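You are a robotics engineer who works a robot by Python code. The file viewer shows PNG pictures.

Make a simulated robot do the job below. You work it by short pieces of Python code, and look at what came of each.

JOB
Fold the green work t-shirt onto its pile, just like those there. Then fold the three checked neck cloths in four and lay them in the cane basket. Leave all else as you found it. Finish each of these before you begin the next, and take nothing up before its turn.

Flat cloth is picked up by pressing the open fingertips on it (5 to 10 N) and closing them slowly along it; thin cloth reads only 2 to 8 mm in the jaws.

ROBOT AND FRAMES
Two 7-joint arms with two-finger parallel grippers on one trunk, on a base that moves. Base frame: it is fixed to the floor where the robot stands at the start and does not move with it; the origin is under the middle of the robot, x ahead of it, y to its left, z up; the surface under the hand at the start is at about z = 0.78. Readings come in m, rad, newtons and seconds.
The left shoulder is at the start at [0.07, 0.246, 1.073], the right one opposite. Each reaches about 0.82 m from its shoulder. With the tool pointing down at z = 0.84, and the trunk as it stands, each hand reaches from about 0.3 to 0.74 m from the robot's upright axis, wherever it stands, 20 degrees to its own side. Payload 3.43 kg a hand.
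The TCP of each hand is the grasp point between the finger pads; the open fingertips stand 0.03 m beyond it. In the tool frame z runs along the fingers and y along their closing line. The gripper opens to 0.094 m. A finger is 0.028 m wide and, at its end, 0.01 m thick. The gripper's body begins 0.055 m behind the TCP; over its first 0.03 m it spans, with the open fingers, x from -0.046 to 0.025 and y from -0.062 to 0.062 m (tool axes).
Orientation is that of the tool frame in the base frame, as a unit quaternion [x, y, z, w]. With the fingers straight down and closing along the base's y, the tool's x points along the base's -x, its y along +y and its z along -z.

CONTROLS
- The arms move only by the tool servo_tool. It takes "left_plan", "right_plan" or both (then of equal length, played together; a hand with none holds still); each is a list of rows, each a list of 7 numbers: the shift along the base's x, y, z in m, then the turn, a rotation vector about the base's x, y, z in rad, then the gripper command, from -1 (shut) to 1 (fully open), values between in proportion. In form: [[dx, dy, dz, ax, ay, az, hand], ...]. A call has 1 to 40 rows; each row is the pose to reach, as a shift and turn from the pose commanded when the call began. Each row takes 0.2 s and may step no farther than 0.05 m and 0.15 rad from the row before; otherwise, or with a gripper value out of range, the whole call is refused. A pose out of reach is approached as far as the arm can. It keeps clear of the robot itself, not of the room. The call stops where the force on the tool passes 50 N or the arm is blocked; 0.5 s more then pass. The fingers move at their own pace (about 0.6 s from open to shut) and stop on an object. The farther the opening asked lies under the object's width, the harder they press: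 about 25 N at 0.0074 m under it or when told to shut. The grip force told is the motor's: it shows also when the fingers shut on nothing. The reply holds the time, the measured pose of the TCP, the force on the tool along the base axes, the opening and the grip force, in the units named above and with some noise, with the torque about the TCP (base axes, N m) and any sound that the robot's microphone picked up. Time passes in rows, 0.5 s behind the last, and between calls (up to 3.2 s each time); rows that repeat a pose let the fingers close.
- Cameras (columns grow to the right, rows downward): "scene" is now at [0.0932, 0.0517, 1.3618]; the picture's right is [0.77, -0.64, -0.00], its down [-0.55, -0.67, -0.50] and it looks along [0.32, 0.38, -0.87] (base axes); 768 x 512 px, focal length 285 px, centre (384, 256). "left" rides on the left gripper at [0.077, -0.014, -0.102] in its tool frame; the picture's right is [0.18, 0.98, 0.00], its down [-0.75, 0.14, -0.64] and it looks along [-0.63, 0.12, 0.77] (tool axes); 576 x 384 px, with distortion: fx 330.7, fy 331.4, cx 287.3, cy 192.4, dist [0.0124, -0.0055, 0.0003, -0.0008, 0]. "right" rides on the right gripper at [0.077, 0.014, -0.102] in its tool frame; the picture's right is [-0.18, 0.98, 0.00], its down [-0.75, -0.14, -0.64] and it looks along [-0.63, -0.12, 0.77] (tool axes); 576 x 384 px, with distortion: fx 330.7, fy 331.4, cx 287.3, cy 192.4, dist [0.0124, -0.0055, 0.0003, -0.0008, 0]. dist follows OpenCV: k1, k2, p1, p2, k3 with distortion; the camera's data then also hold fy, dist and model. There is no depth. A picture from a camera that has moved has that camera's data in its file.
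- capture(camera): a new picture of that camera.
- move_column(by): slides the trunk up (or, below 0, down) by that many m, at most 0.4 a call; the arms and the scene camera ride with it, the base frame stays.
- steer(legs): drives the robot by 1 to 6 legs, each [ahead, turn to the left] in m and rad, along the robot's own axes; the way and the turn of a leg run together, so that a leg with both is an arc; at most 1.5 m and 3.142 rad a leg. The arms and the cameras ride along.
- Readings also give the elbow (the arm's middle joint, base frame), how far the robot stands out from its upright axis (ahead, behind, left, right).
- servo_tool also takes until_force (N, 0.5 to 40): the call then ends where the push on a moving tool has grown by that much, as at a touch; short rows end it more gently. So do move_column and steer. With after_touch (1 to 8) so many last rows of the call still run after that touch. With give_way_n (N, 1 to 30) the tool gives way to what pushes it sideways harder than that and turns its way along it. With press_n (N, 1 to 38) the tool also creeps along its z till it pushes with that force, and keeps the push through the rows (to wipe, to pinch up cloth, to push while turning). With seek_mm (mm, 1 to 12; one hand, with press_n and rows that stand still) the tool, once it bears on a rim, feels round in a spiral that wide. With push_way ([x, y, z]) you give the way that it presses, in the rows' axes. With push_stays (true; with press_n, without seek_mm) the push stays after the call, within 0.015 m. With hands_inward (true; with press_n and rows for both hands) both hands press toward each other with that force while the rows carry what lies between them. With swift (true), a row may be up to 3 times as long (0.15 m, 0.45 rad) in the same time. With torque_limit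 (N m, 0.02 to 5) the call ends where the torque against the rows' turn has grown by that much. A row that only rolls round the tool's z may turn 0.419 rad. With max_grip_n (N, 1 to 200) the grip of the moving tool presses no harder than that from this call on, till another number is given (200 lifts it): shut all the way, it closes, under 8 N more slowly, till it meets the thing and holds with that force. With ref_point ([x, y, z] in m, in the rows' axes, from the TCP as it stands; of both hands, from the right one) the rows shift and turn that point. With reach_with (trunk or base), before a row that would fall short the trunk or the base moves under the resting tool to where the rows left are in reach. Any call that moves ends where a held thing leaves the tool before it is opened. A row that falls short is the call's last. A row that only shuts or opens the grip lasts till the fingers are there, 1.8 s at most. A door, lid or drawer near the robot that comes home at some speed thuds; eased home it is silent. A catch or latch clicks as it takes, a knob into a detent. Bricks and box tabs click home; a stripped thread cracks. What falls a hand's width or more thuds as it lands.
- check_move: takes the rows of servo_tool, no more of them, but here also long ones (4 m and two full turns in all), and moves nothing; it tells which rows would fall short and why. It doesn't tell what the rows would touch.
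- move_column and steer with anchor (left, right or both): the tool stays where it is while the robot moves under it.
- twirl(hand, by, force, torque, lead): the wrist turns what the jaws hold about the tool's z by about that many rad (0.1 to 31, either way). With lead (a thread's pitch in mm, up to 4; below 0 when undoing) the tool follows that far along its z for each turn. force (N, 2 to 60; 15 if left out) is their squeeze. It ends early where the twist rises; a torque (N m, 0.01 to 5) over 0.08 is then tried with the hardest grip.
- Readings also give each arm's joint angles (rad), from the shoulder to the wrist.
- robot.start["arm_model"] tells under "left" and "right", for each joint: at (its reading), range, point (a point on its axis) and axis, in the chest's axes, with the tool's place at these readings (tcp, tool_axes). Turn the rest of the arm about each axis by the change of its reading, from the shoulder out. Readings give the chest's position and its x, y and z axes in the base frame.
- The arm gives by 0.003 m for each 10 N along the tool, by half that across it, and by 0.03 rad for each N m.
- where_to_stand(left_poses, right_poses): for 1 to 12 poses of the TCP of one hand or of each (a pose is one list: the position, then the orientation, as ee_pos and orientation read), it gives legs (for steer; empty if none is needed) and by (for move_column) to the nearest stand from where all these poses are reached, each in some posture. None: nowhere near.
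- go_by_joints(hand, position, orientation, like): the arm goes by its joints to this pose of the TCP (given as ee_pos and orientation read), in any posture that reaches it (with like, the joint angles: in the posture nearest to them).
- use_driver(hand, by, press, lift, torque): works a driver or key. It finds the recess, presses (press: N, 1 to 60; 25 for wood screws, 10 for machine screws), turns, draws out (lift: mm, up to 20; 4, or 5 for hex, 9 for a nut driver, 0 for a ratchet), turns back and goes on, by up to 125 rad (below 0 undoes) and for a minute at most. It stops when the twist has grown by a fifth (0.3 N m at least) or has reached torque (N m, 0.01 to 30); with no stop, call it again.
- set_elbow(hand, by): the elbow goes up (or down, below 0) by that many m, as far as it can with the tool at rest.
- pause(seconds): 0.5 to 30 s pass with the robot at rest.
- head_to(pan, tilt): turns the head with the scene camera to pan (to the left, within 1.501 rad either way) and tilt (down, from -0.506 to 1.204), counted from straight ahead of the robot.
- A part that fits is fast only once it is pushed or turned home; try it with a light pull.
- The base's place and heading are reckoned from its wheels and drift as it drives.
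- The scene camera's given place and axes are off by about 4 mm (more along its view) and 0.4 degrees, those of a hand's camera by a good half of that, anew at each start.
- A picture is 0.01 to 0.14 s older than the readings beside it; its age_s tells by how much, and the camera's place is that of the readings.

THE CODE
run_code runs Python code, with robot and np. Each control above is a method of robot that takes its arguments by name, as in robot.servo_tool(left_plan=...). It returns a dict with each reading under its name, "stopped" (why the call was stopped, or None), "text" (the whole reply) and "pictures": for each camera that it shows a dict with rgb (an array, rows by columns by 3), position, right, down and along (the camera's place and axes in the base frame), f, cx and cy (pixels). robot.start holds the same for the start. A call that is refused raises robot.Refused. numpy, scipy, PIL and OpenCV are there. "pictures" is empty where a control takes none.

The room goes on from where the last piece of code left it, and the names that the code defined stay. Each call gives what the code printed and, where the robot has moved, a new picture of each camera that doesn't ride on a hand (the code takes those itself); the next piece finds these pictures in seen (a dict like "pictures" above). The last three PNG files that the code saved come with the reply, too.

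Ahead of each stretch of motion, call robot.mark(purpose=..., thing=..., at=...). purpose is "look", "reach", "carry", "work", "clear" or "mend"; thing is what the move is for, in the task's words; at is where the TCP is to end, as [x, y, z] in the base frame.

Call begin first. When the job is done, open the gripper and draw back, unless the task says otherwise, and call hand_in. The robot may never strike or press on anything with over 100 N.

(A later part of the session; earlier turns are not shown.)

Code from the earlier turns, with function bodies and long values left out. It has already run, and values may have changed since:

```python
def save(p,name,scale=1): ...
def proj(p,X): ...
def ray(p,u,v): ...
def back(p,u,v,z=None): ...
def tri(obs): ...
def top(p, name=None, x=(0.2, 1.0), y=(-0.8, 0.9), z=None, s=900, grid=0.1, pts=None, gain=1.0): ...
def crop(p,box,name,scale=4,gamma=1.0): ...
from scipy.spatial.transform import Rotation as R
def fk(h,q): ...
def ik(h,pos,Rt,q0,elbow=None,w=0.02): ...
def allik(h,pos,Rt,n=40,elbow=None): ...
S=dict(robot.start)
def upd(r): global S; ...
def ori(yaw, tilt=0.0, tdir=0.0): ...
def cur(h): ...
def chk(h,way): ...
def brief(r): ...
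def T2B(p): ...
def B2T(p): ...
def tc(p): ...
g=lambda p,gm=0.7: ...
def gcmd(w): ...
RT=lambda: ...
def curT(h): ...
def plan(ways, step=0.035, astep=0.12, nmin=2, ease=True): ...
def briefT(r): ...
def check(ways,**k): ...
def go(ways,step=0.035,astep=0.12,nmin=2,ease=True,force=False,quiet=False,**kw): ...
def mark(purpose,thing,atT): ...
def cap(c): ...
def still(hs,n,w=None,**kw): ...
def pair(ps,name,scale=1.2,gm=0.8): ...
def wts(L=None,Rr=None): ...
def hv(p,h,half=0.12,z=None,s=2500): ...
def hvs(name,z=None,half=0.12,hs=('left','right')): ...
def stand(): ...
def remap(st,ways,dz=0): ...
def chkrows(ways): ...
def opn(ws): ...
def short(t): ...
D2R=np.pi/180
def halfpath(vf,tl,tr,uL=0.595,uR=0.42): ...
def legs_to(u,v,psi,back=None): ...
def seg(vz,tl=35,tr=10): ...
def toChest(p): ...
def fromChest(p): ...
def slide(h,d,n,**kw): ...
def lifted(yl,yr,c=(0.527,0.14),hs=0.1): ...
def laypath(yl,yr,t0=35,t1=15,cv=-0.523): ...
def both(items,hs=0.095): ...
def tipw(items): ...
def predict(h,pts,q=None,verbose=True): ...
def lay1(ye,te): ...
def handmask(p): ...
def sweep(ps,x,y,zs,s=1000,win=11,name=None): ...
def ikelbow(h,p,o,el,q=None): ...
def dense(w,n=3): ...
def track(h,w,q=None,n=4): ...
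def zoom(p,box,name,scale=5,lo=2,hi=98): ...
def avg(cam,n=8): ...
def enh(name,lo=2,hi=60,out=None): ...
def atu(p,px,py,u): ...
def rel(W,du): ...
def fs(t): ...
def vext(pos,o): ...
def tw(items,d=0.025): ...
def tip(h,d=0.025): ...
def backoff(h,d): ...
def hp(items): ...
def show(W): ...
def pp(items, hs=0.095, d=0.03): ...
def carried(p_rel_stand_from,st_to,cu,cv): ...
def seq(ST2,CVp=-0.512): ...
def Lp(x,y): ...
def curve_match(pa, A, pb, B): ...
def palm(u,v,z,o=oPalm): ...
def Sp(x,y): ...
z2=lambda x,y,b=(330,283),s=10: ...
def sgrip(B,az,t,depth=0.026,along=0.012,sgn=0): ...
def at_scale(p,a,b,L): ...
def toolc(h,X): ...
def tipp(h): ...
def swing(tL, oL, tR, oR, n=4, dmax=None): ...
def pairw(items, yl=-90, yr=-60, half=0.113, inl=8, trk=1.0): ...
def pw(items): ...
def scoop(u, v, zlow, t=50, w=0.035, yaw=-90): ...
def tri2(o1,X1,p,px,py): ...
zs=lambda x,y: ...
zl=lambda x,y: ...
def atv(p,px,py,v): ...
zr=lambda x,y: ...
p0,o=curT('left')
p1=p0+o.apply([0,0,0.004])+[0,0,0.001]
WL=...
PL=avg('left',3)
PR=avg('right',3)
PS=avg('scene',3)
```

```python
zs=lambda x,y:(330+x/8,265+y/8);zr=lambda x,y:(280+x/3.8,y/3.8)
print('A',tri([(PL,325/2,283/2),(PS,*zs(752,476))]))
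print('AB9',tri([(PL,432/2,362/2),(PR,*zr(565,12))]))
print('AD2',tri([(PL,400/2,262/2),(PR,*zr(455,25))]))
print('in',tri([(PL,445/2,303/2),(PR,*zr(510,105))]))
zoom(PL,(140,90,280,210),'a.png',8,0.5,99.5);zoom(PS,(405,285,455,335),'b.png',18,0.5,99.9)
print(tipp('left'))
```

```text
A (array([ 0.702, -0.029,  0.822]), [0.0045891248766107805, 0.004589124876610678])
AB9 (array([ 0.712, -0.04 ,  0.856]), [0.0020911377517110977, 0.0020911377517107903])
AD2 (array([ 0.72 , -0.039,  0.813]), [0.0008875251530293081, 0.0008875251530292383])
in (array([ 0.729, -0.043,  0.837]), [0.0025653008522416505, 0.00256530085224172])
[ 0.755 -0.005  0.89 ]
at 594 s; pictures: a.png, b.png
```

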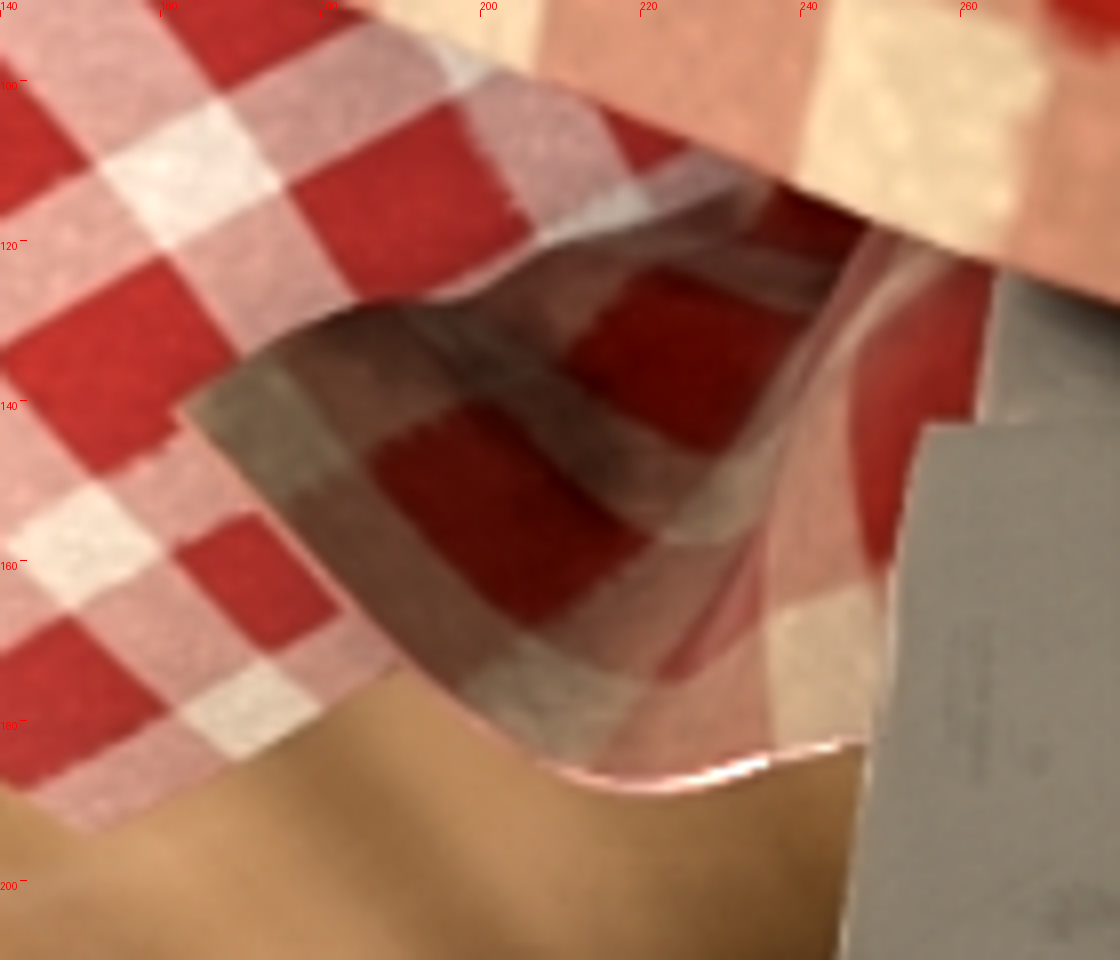

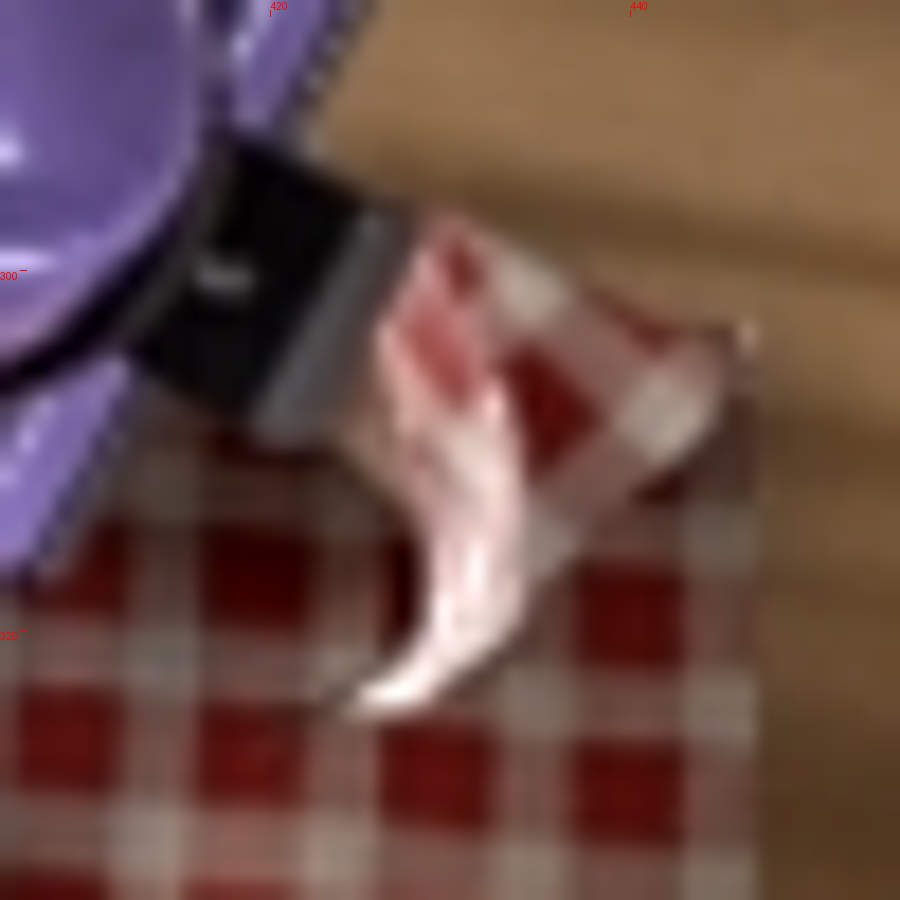

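```python
for yaw,t in((-100,25),(-90,20),(-110,30)):
    WL=tw([((0.75,0.03,0.98),ori(-112*D2R,28*D2R,-65*D2R),None),((0.71,0.08,1.14),ori(yaw*D2R,t*D2R,-90*D2R),None)],0.03)
    print(check({'left':WL}));track('left',[curT('left')]+[(w[0],w[1]) for w in WL],n=8)
```

```text
10 rows: every row is in reach
[0.74 0.04 1.01] [ 2.42 -0.05  0.39  1.98  0.91 -0.21 -2.42] 0.0 el [0.56 0.24 1.45]
[0.71 0.09 1.17] [ 2.93 -0.11  0.22  2.03  0.92 -1.02 -1.64] 0.0 el [0.44 0.23 1.53]
10 rows: every row is in reach
[0.74 0.04 1.01] [ 2.42 -0.05  0.39  1.98  0.91 -0.21 -2.42] 0.0 el [0.56 0.24 1.45]
[0.71 0.09 1.17] [ 2.95 -0.17  0.23  2.    0.87 -1.04 -1.38] 0.0 el [0.43 0.21 1.53]
10 rows: every row is in reach
[0.74 0.04 1.01] [ 2.42 -0.05  0.39  1.98  0.91 -0.21 -2.42] 0.0 el [0.56 0.24 1.45]
[0.71 0.1  1.17] [ 2.9   0.    0.22  2.06  0.89 -0.96 -1.86] 0.0 el [0.45 0.26 1.53]
at 594 s; pictures: scene
```

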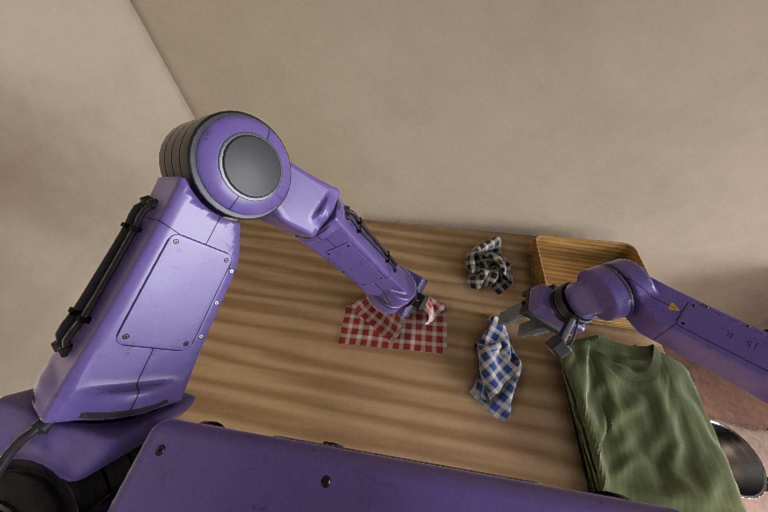

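```python
WL=tw([((0.75,0.03,0.98),ori(-112*D2R,28*D2R,-65*D2R),None),((0.71,0.08,1.14),ori(-90*D2R,20*D2R,-90*D2R),None)],0.03)
mark('mend','red checked neck cloth',WL[-1][0])
go({'left':WL},step=0.025,astep=0.1)
PL=cap('left');PR=cap('right');PS=cap('scene')
pair([PL,PR],'a.png',1.5,1.0);zoom(PS,(310,225,470,375),'b.png',6.5,0.5,99.9)
```

```text
t 597.5 stopped None
  left [0.7093, 0.0903, 1.1676] yaw -90 z [-0.0, -0.34, -0.94] F [-0.2, -0.8, 0.1] w 0.0019 gf 12.4 q [2.93, -0.14, 0.26, 2.01, 0.82, -1.01, -1.36] el [0.44, 0.22, 1.53]
  right [0.6673, -0.2099, 0.9981] yaw -15 z [0.09, 0.33, -0.94] F [-0.2, 1.2, 0.1] w 0.0396 gf 0.0 q [1.35, 1.4, 1.53, 2.26, 1.2, 1.28, -2.44] el [0.41, -0.5, 1.23]
  base [0.277, 0.027] -0.021 chestz 1.2573 out [0.48, 0.27, 0.31, 0.59]
  > left joints allow a turn about the tool's z of: [3.84, -4.363]
at 598 s; pictures: scene, a.png, b.png
```

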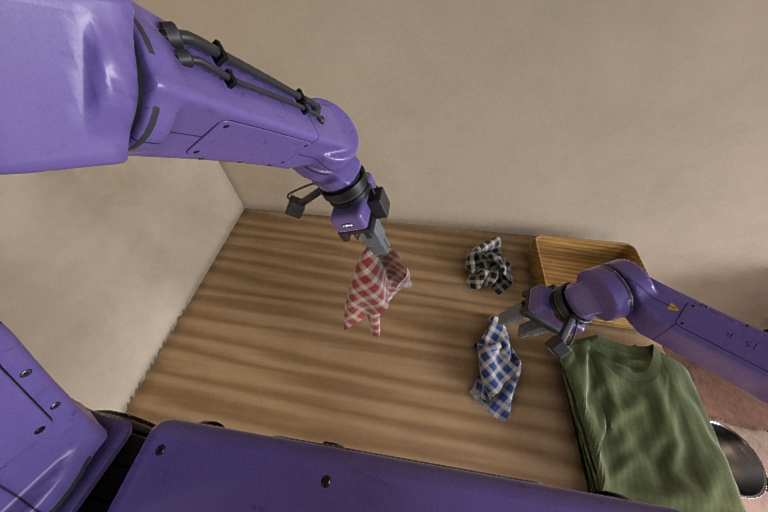

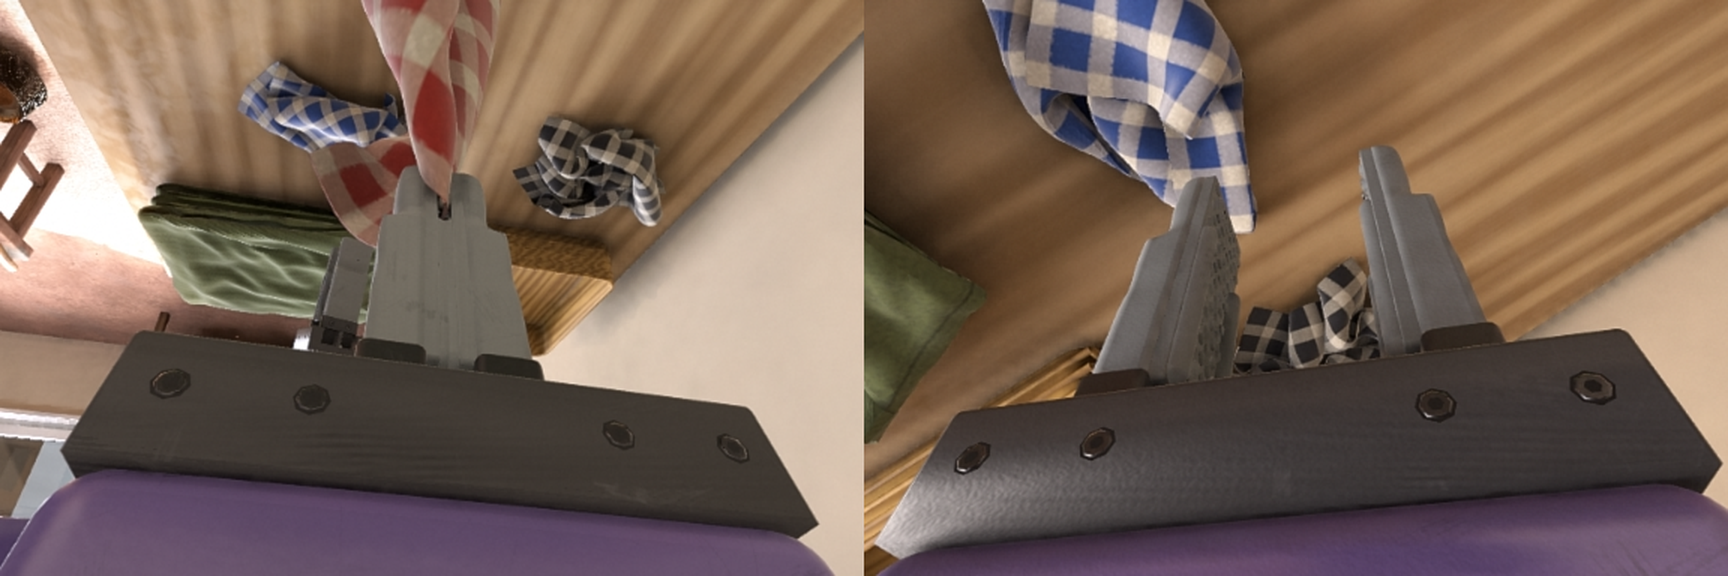

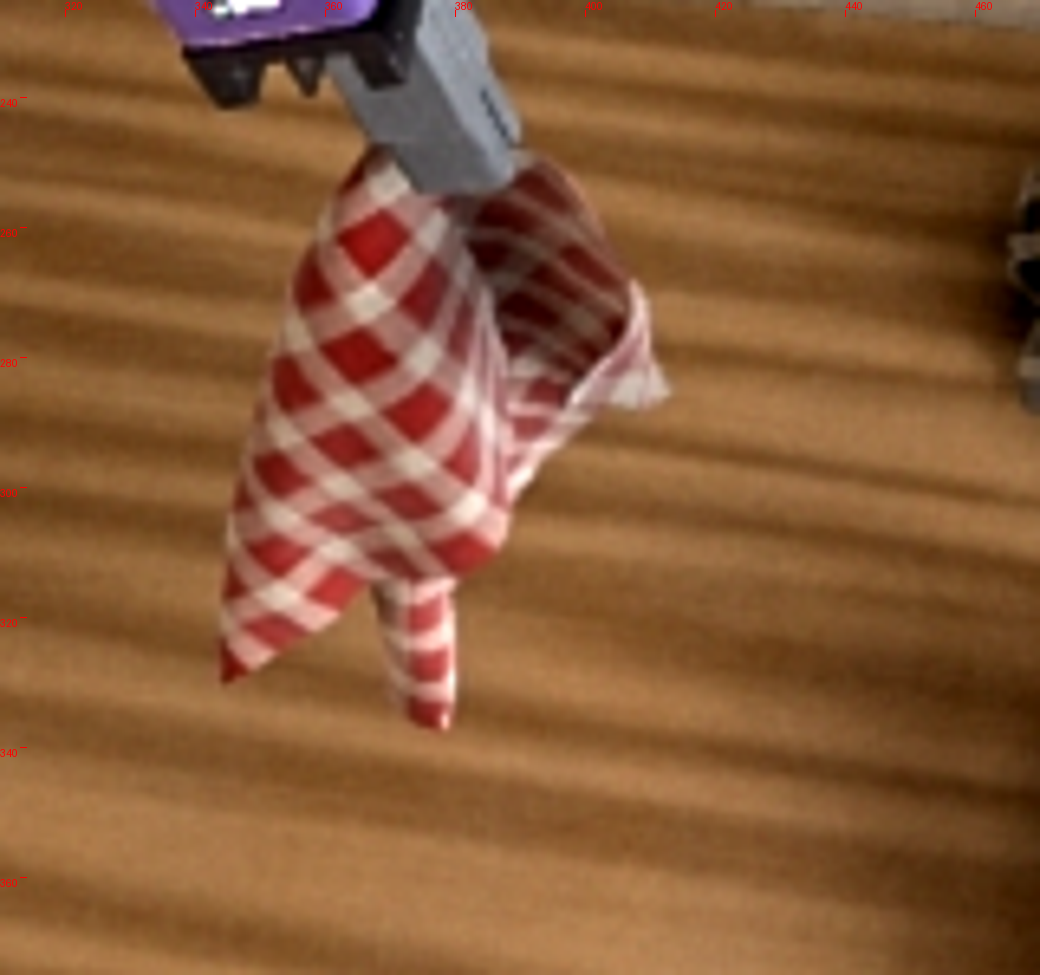

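```python
PL=avg('left',2);PS=avg('scene',2)
zoom(PL,(190,50,330,190),'a.png',7,0.5,99.5);zoom(PS,(335,235,435,345),'b.png',9.5,0.5,99.9)
```

```text
at 600 s; pictures: a.png, b.png
```

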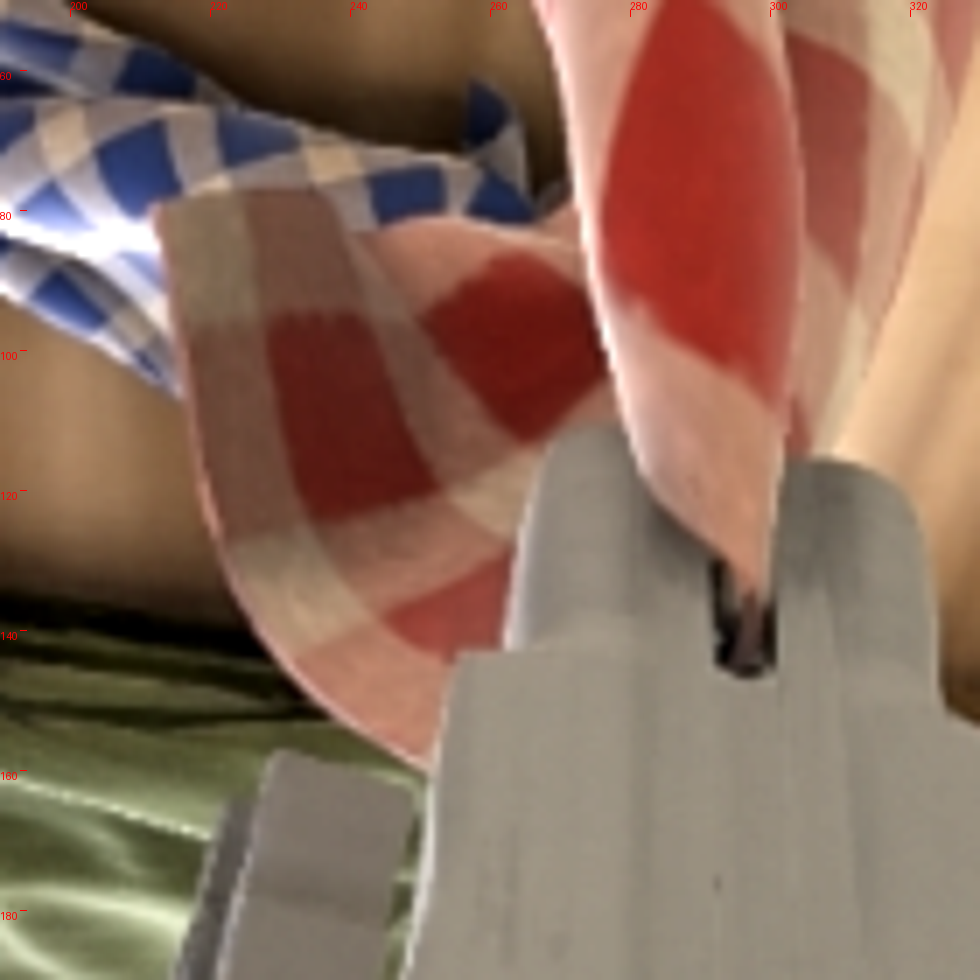

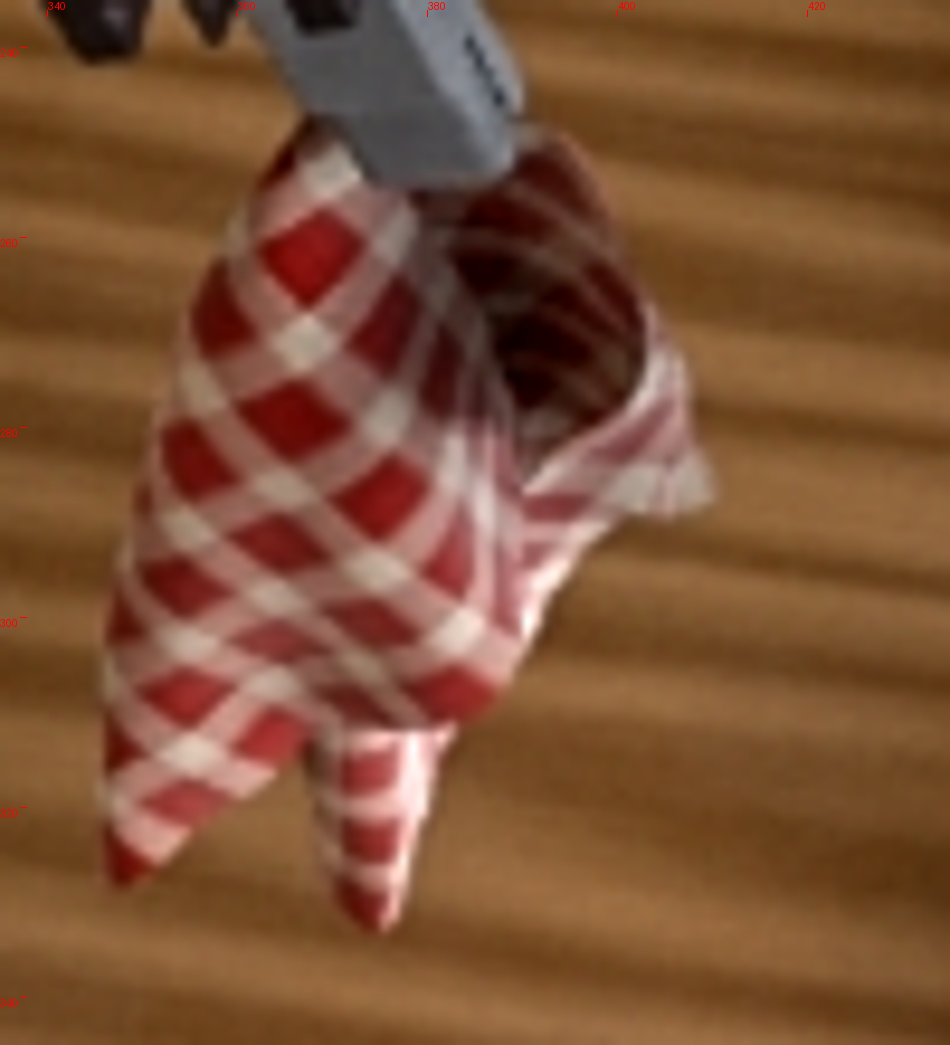

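```python
zs=lambda x,y:(335+x/9.5,235+y/9.5);zl=lambda x,y:(190+x/7,50+y/7)
print('A',tri([(PL,*zl(152,208)),(PS,*zs(720,497))]))
print('Apale',tri([(PL,*zl(208,260)),(PS,*zs(688,480))]))
print('AB9',tri([(PL,*zl(290,595)),(PS,*zs(662,370))]))
print('AD2',tri([(PL,*zl(345,262)),(PS,*zs(628,490))]))
print('in',tri([(PL,*zl(495,500)),(PS,*zs(640,410))]))
# pose of the flap from its check pattern (left camera alone)
def pnp(p,uv,px):
    from scipy.optimize import least_squares
    uv=np.c_[np.array(uv),np.zeros(len(uv))];px=np.array(px,float);out=[]
    c=np.asarray(p['position'])+0.17*ray(p,*px.mean(0))
    for k in range(40):
        r0=R.random(random_state=k).as_rotvec()
        f=lambda x:(np.stack(proj(p,R.from_rotvec(x[:3]).apply(uv)+x[3:]),-1)-px).ravel()
        s=least_squares(f,np.r_[r0,c]);M=R.from_rotvec(s.x[:3]).as_matrix()
        if (s.x[3:]-p['position'])@p['along']>0 and not any(np.allclose(M,o[2],atol=0.05) for o in out):out.append((s.cost,s.x[3:],M))
    for c_,t,M in sorted(out,key=lambda o:o[0])[:2]:print(round(c_,2),t.round(3),'e1',M[:,0].round(2),'e2',M[:,1].round(2))
pnp(PL,[(0,0),(0.0115,0),(0.0115,0.0115),(0,0.0115),(0.029,0),(0.029,0.0115),(0.029,0.029),(0.0115,0.029)],[zl(*q) for q in[(152,208),(178,325),(265,318),(245,192),(218,542),(312,525),(440,487),(358,312)]])
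```

```text
A (array([0.667, 0.026, 1.064]), [0.010445468622607527, 0.010445468622607628])
Apale (array([0.671, 0.03 , 1.069]), [0.0061931685943810814, 0.006193168594381157])
AB9 (array([0.68 , 0.034, 1.105]), [0.0003583606033943669, 0.00035836060339419486])
AD2 (array([0.677, 0.037, 1.065]), [0.0024332491808958944, 0.0024332491808956437])
in (array([0.691, 0.035, 1.085]), [0.007751435022308305, 0.007751435022308369])
15.46 [0.664 0.054 1.081] e1 [ 0.35 -0.65  0.67] e2 [ 0.54 -0.45 -0.71]
24.43 [0.662 0.043 1.07 ] e1 [ 0.34 -0.67  0.66] e2 [0.65 0.68 0.35]
at 600 s; pictures: none, as the robot has not moved
```

```python
print('A',tri([(PL,*zl(152,208)),(PS,*zs(522,492))]))
print('AB9',tri([(PL,*zl(290,595)),(PS,*zs(635,400))]))
curve_match(PL,[zl(152,208),zl(185,400),zl(218,542),zl(300,685),zl(430,772)],PS,[zs(*q) for q in[(500,505),(522,488),(590,432),(635,385),(647,320),(620,245),(585,180),(550,135)]])
c=np.asarray(PL['position']);d=ray(PL,*zl(152,208))
for D in(0.14,0.16,0.18,0.2):
    X=c+D*d;u,v=proj(PS,X);print(D,X.round(3),((u-335)*9.5).round(),((v-235)*9.5).round())
```

```text
A (array([0.663, 0.058, 1.084]), [0.0023477274947036834, 0.002347727494703495])
AB9 (array([0.677, 0.037, 1.104]), [0.004195264646310241, 0.004195264646310056])
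(211.71428571428572, 79.71428571428572) [0.665 0.056 1.085] 0.0001
(216.42857142857142, 107.14285714285714) [0.669 0.047 1.096] 0.0
(221.14285714285714, 127.42857142857143) [0.674 0.04  1.106] 0.0001
(232.85714285714286, 147.85714285714286) [0.682 0.039 1.118] 0.0
(251.42857142857144, 160.28571428571428) [0.694 0.048 1.131] 0.0
0.14 [0.675 0.104 1.136] 296.0 260.0
0.16 [0.672 0.09  1.121] 368.0 324.0
0.18 [0.669 0.077 1.107] 438.0 386.0
0.2 [0.666 0.063 1.092] 505.0 445.0
at 600 s; pictures: none, as the robot has not moved
```

```python
oS=ori(-90*D2R,72*D2R,90*D2R)
W={'right':[((0.715,-0.10,0.985),oS,0.04)]}
print(check(W));track('right',[curT('right')]+[(w[0],w[1]) for w in W['right']])
mark('mend','red checked neck cloth',(0.71,0.05,0.95))
go(W)
PR=cap('right');PS=cap('scene');PL=cap('left')
crop(PR,(0,0,576,384),'a.png',2);zoom(PS,(335,235,435,345),'b.png',9.5,0.5,99.9)
```

```text
16 rows: every row is in reach
[ 0.72 -0.1   0.98] [ 0.92  1.1   1.73  1.81  2.39  0.93 -1.98] 0.0 el [ 0.46 -0.47  1.16]
t 604.3 stopped None
  left [0.7095, 0.09, 1.1675] yaw -90 z [-0.0, -0.34, -0.94] F [-0.5, -0.4, 0.0] w 0.0019 gf 12.9 q [2.93, -0.13, 0.26, 2.01, 0.82, -1.01, -1.36] el [0.44, 0.22, 1.52]
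  right [0.7149, -0.1001, 0.9851] yaw -89 z [-0.0, 0.95, -0.31] F [-1.8, 0.6, 0.4] w 0.0396 gf 0.1 q [0.93, 1.1, 1.72, 1.81, 2.4, 0.93, -2.0] el [0.47, -0.47, 1.16]
  base [0.277, 0.027] -0.021 chestz 1.2569 out [0.5, 0.27, 0.31, 0.56]
  > right joints allow a turn about the tool's z of: [5.236, -1.047]
at 604 s; pictures: scene, a.png, b.png
```

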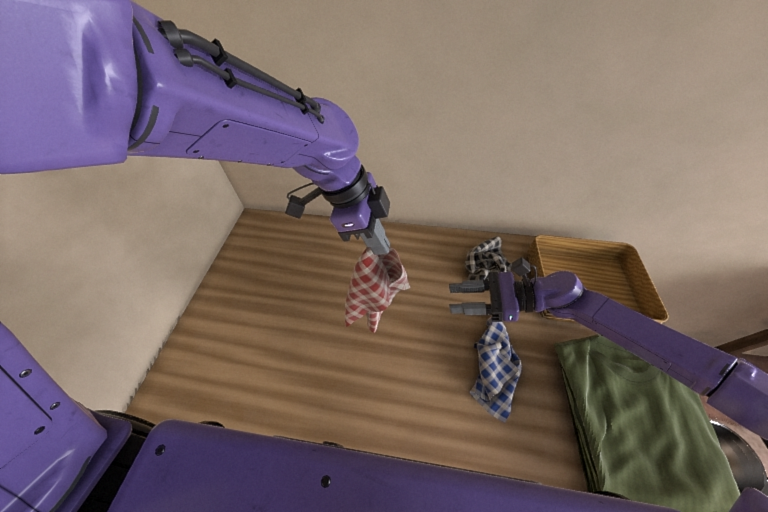

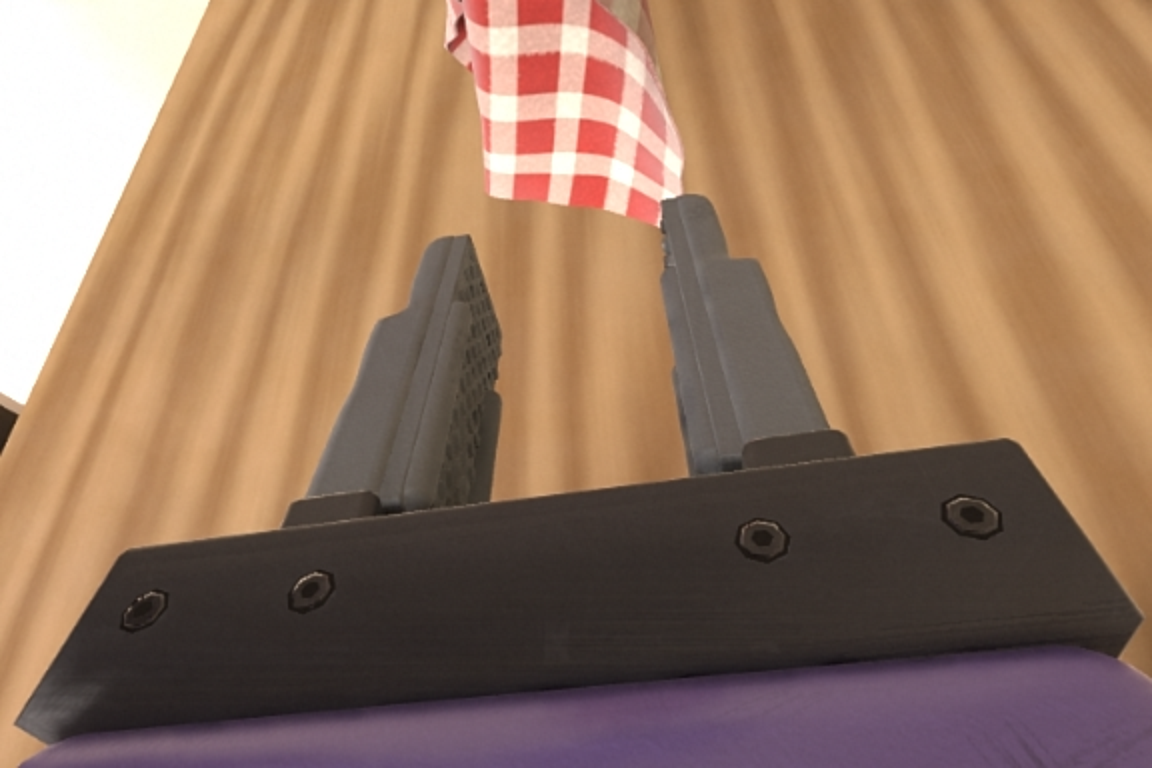

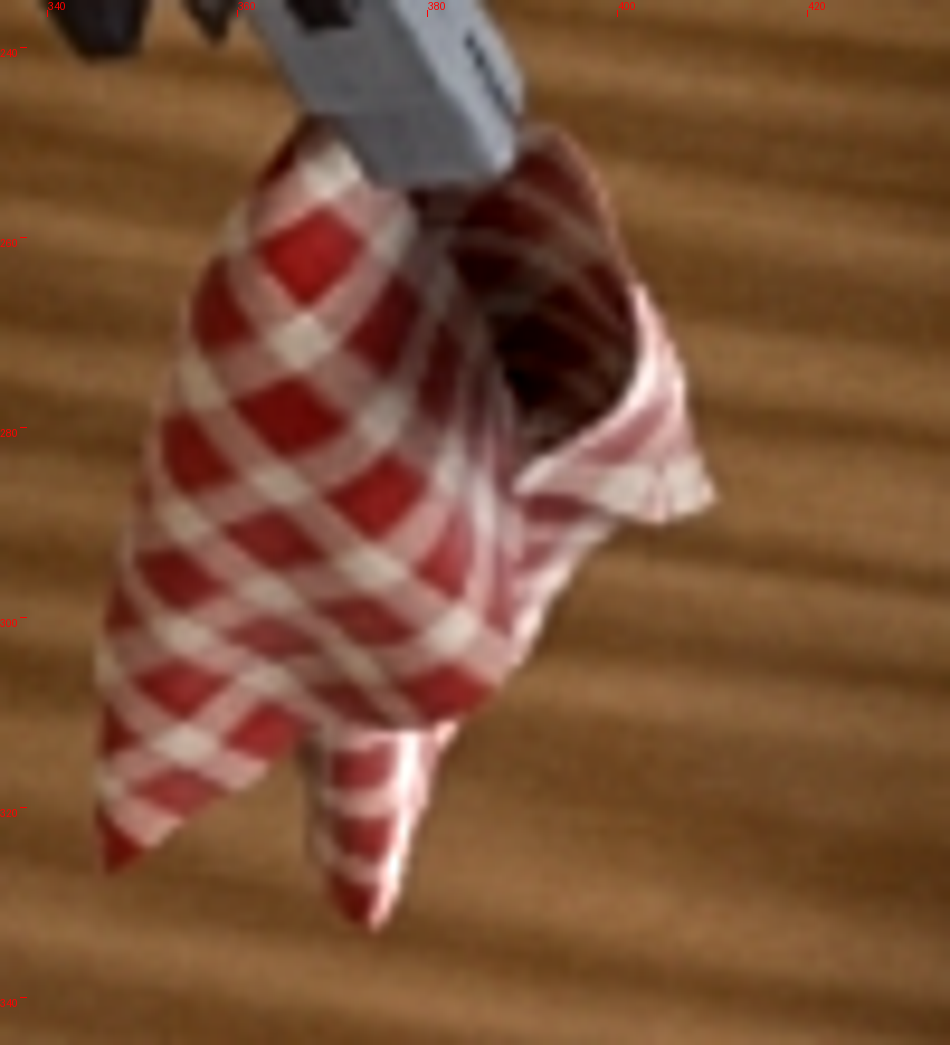

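```python
PR=cap('right');PS=cap('scene')
zoom(PR,(210,0,360,130),'a.png',7,0.5,99.9);zoom(PS,(335,235,435,345),'b.png',9.5,0.5,99.9)
print(tri([(PR,490/2,197/2),(PS,*zs(375,932))]))
pnp(PR,[(0,0),(0.029,0),(0.058,0),(0.087,0),(0,0.029),(0.029,0.029),(0.058,0.029)],[(x/2,y/2) for x,y in[(490,197),(487,152),(484,95),(478,28),(549,202),(553,152),(558,97)]])
```

```text
(array([0.656, 0.095, 0.859]), [0.004181975504863996, 0.004181975504864214])
2.35 [0.665 0.072 0.881] e1 [ 0.24 -0.1   0.97] e2 [ 0.97 -0.01 -0.24]
48.91 [0.669 0.052 0.895] e1 [0.05 0.95 0.32] e2 [ 0.94  0.06 -0.33]
at 604 s; pictures: a.png, b.png
```

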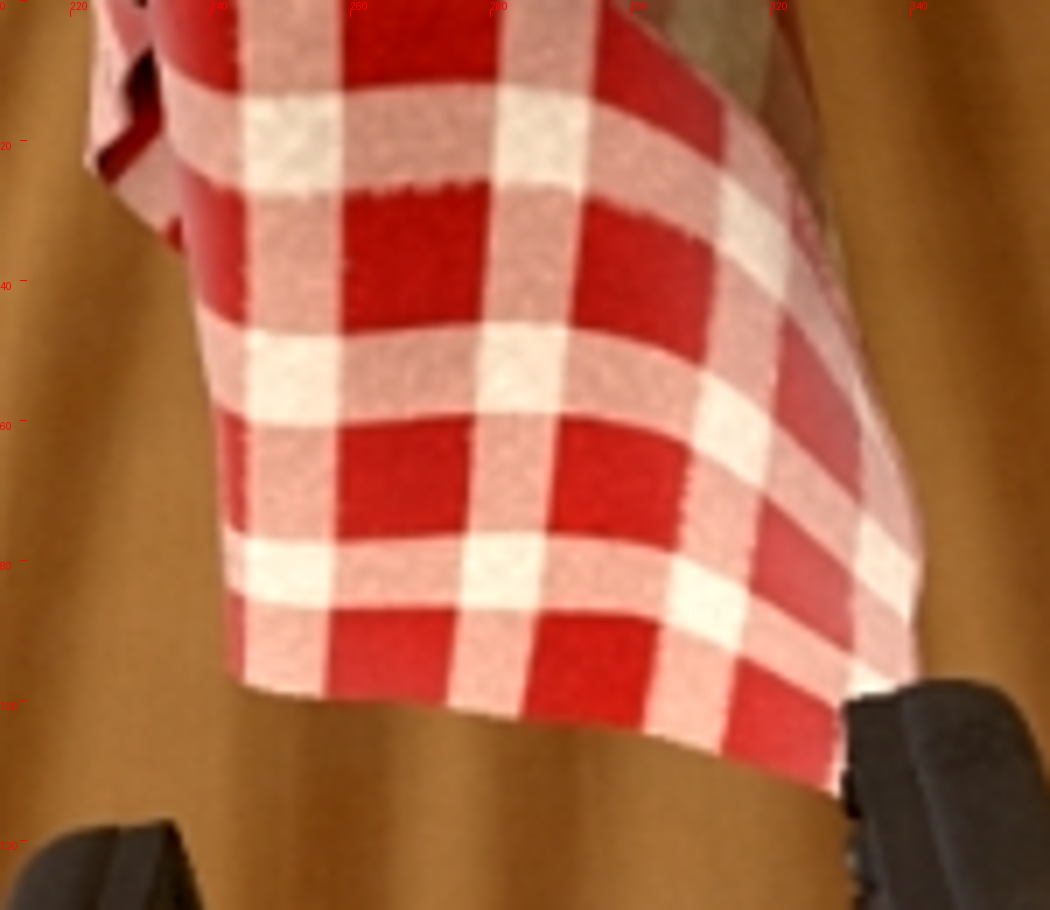

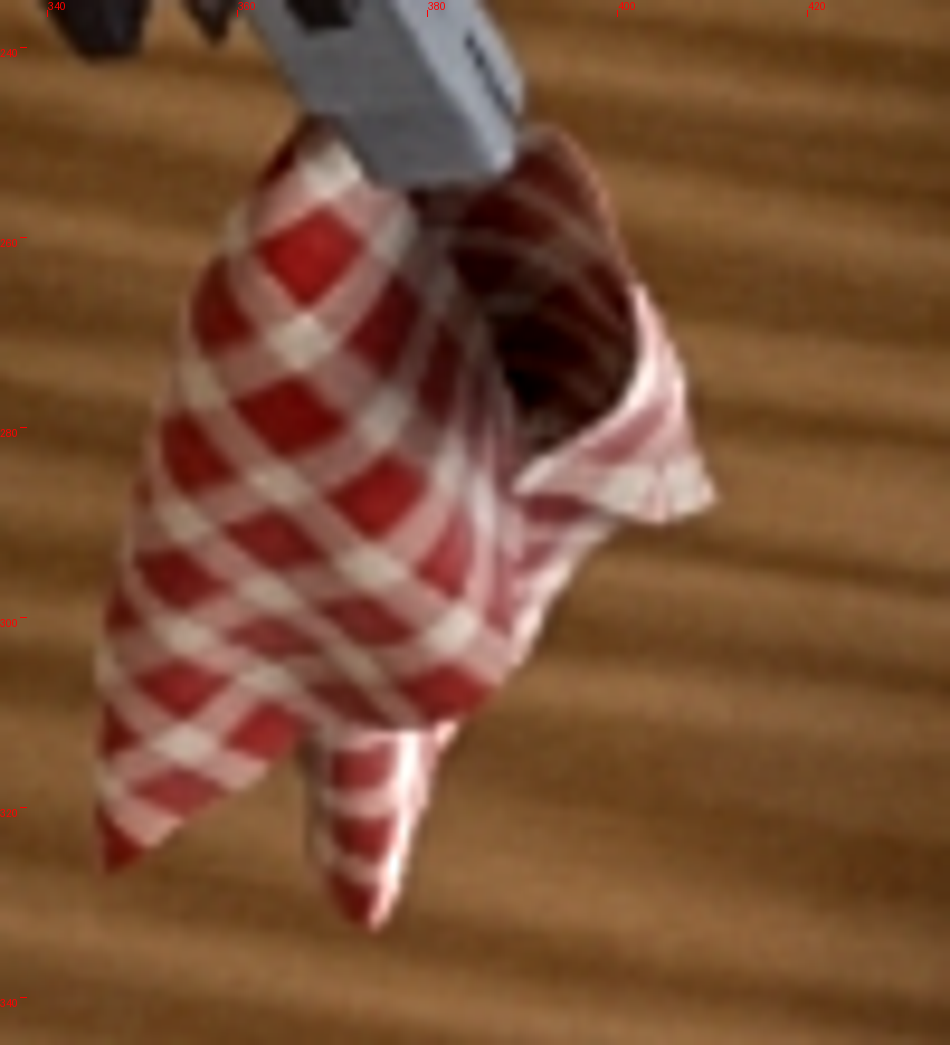

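```python
WL=tw([((0.71,0.075,1.155),ori(-15*D2R,12*D2R,-30*D2R),None),((0.71,0.07,1.17),ori(70*D2R,8*D2R,50*D2R),None)],0.03)
print(check({'left':WL}));track('left',[curT('left')]+[(w[0],w[1]) for w in WL],n=8)
```

```text
26 rows: every row is in reach
[0.7  0.08 1.18] [ 2.95  0.05  0.54  2.03  0.03 -0.89  0.63] 0.0 el [0.43 0.27 1.53]
[0.71 0.07 1.2 ] [ 2.95 -0.17  0.53  1.83  0.23 -1.22  2.18] 0.0 el [0.43 0.21 1.53]
at 604 s; pictures: scene
```

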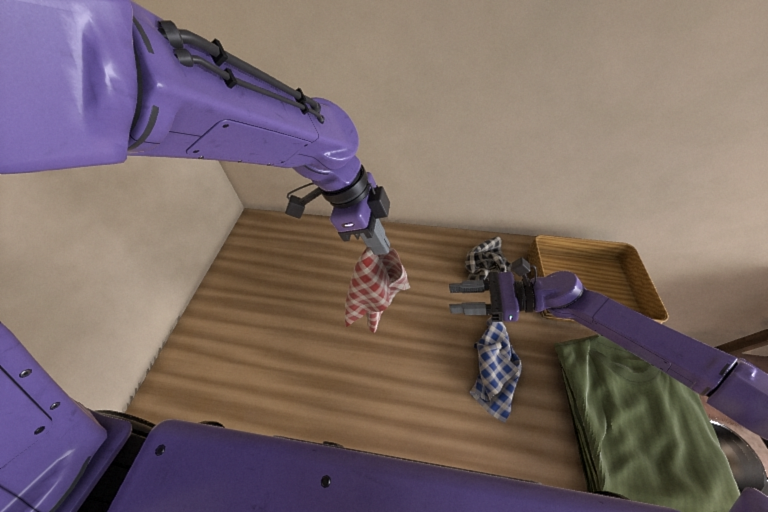

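```python
briefT(S)
WL=tw([((0.71,0.08,1.155),ori(-15*D2R,12*D2R,-30*D2R),None),((0.71,0.08,1.17),ori(70*D2R,8*D2R,50*D2R),None)],0.03)
mark('mend','red checked neck cloth',WL[-1][0])
go({'left':WL},astep=0.12)
PR=cap('right');PS=cap('scene')
crop(PR,(0,0,576,384),'a.png',2);zoom(PS,(335,215,455,345),'b.png',8,0.5,99.9)
```

```text
t 604.3 stopped None
  left [0.7095, 0.09, 1.1675] yaw -90 z [-0.0, -0.34, -0.94] F [-0.5, -0.4, 0.0] w 0.0019 gf 12.9 q [2.93, -0.13, 0.26, 2.01, 0.82, -1.01, -1.36] el [0.44, 0.22, 1.52]
  right [0.7149, -0.1001, 0.9851] yaw -89 z [-0.0, 0.95, -0.31] F [-1.8, 0.6, 0.4] w 0.0396 gf 0.1 q [0.93, 1.1, 1.72, 1.81, 2.4, 0.93, -2.0] el [0.47, -0.47, 1.16]
  base [0.277, 0.027] -0.021 chestz 1.2569 out [0.5, 0.27, 0.31, 0.56]
  > right joints allow a turn about the tool's z of: [5.236, -1.047]
t 609.9 stopped None
  left [0.7077, 0.0766, 1.2001] yaw 70 z [0.09, 0.11, -0.99] F [0.9, 0.1, -0.8] w 0.0019 gf 12.7 q [2.9, -0.07, 0.57, 1.86, 0.1, -1.23, 2.27] el [0.44, 0.23, 1.52]
  right [0.7148, -0.1001, 0.985] yaw -89 z [-0.0, 0.95, -0.31] F [-1.5, 0.8, 0.0] w 0.0396 gf 0.1 q [0.93, 1.1, 1.72, 1.8, 2.4, 0.93, -2.0] el [0.47, -0.47, 1.16]
  base [0.277, 0.027] -0.021 chestz 1.2577 out [0.5, 0.27, 0.31, 0.56]
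  > left joints allow a turn about the tool's z of: [6.283, -0.698]
at 610 s; pictures: scene, a.png, b.png
```

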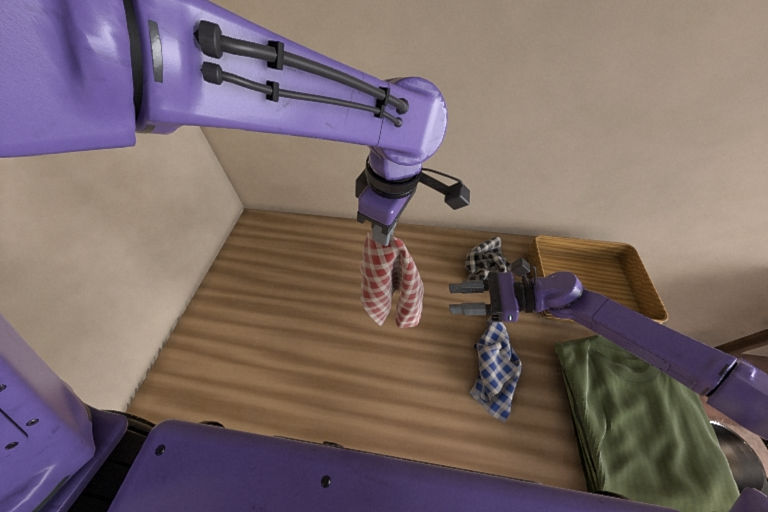

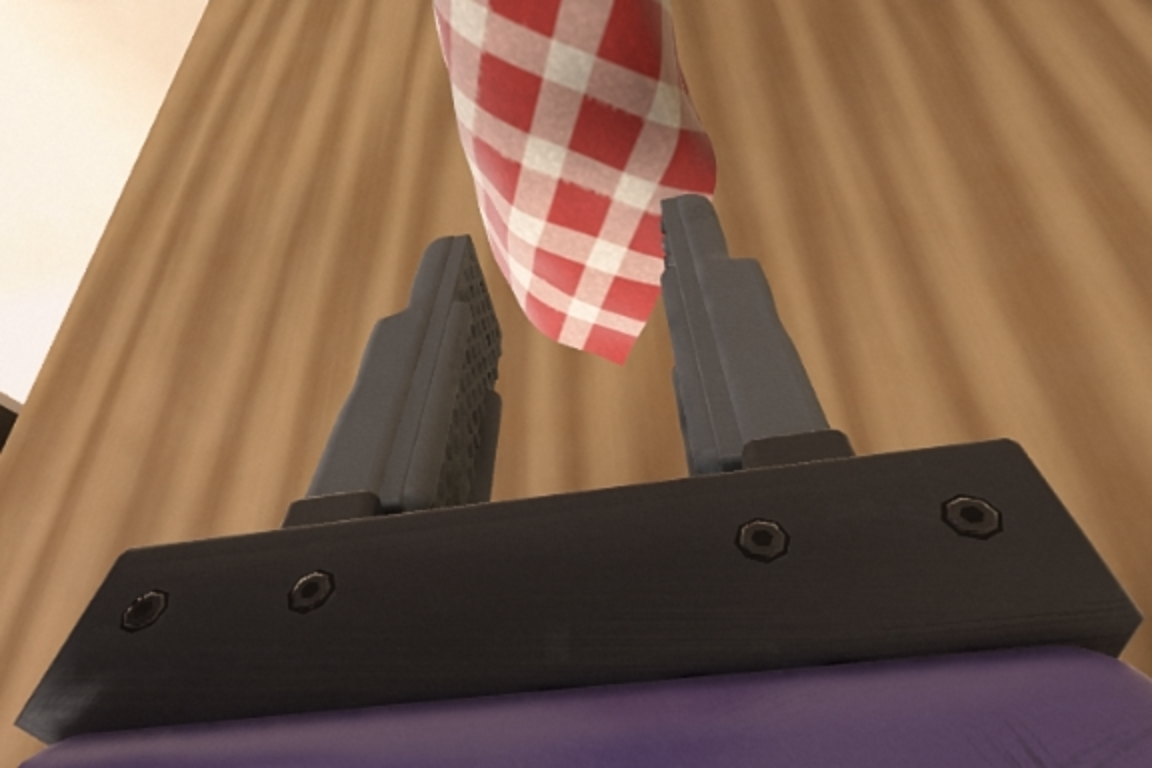

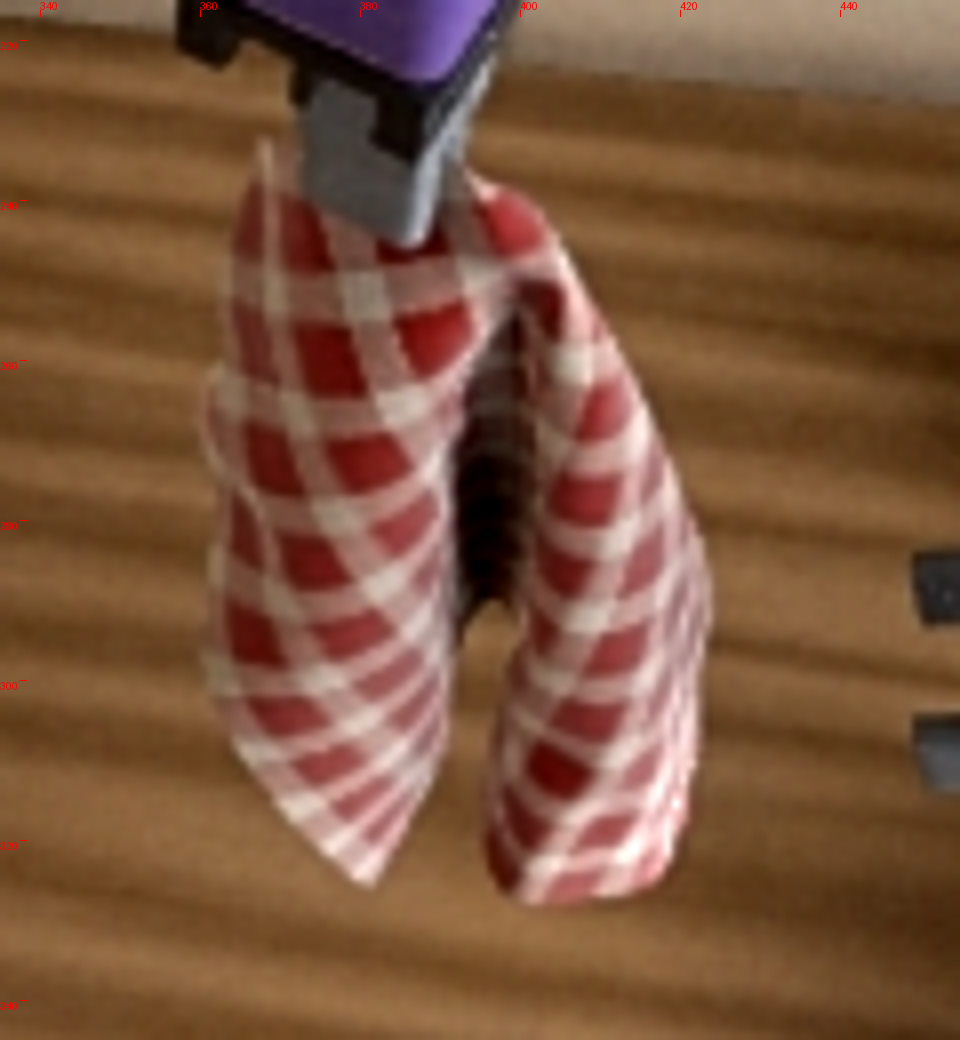

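```python
PR=cap('right');PS=cap('scene');PL=cap('left')
pair([PL,PR],'a.png',1.6,1.0);zoom(PS,(335,215,455,345),'b.png',8,0.5,99.9)
```

```text
at 611 s; pictures: a.png, b.png
```

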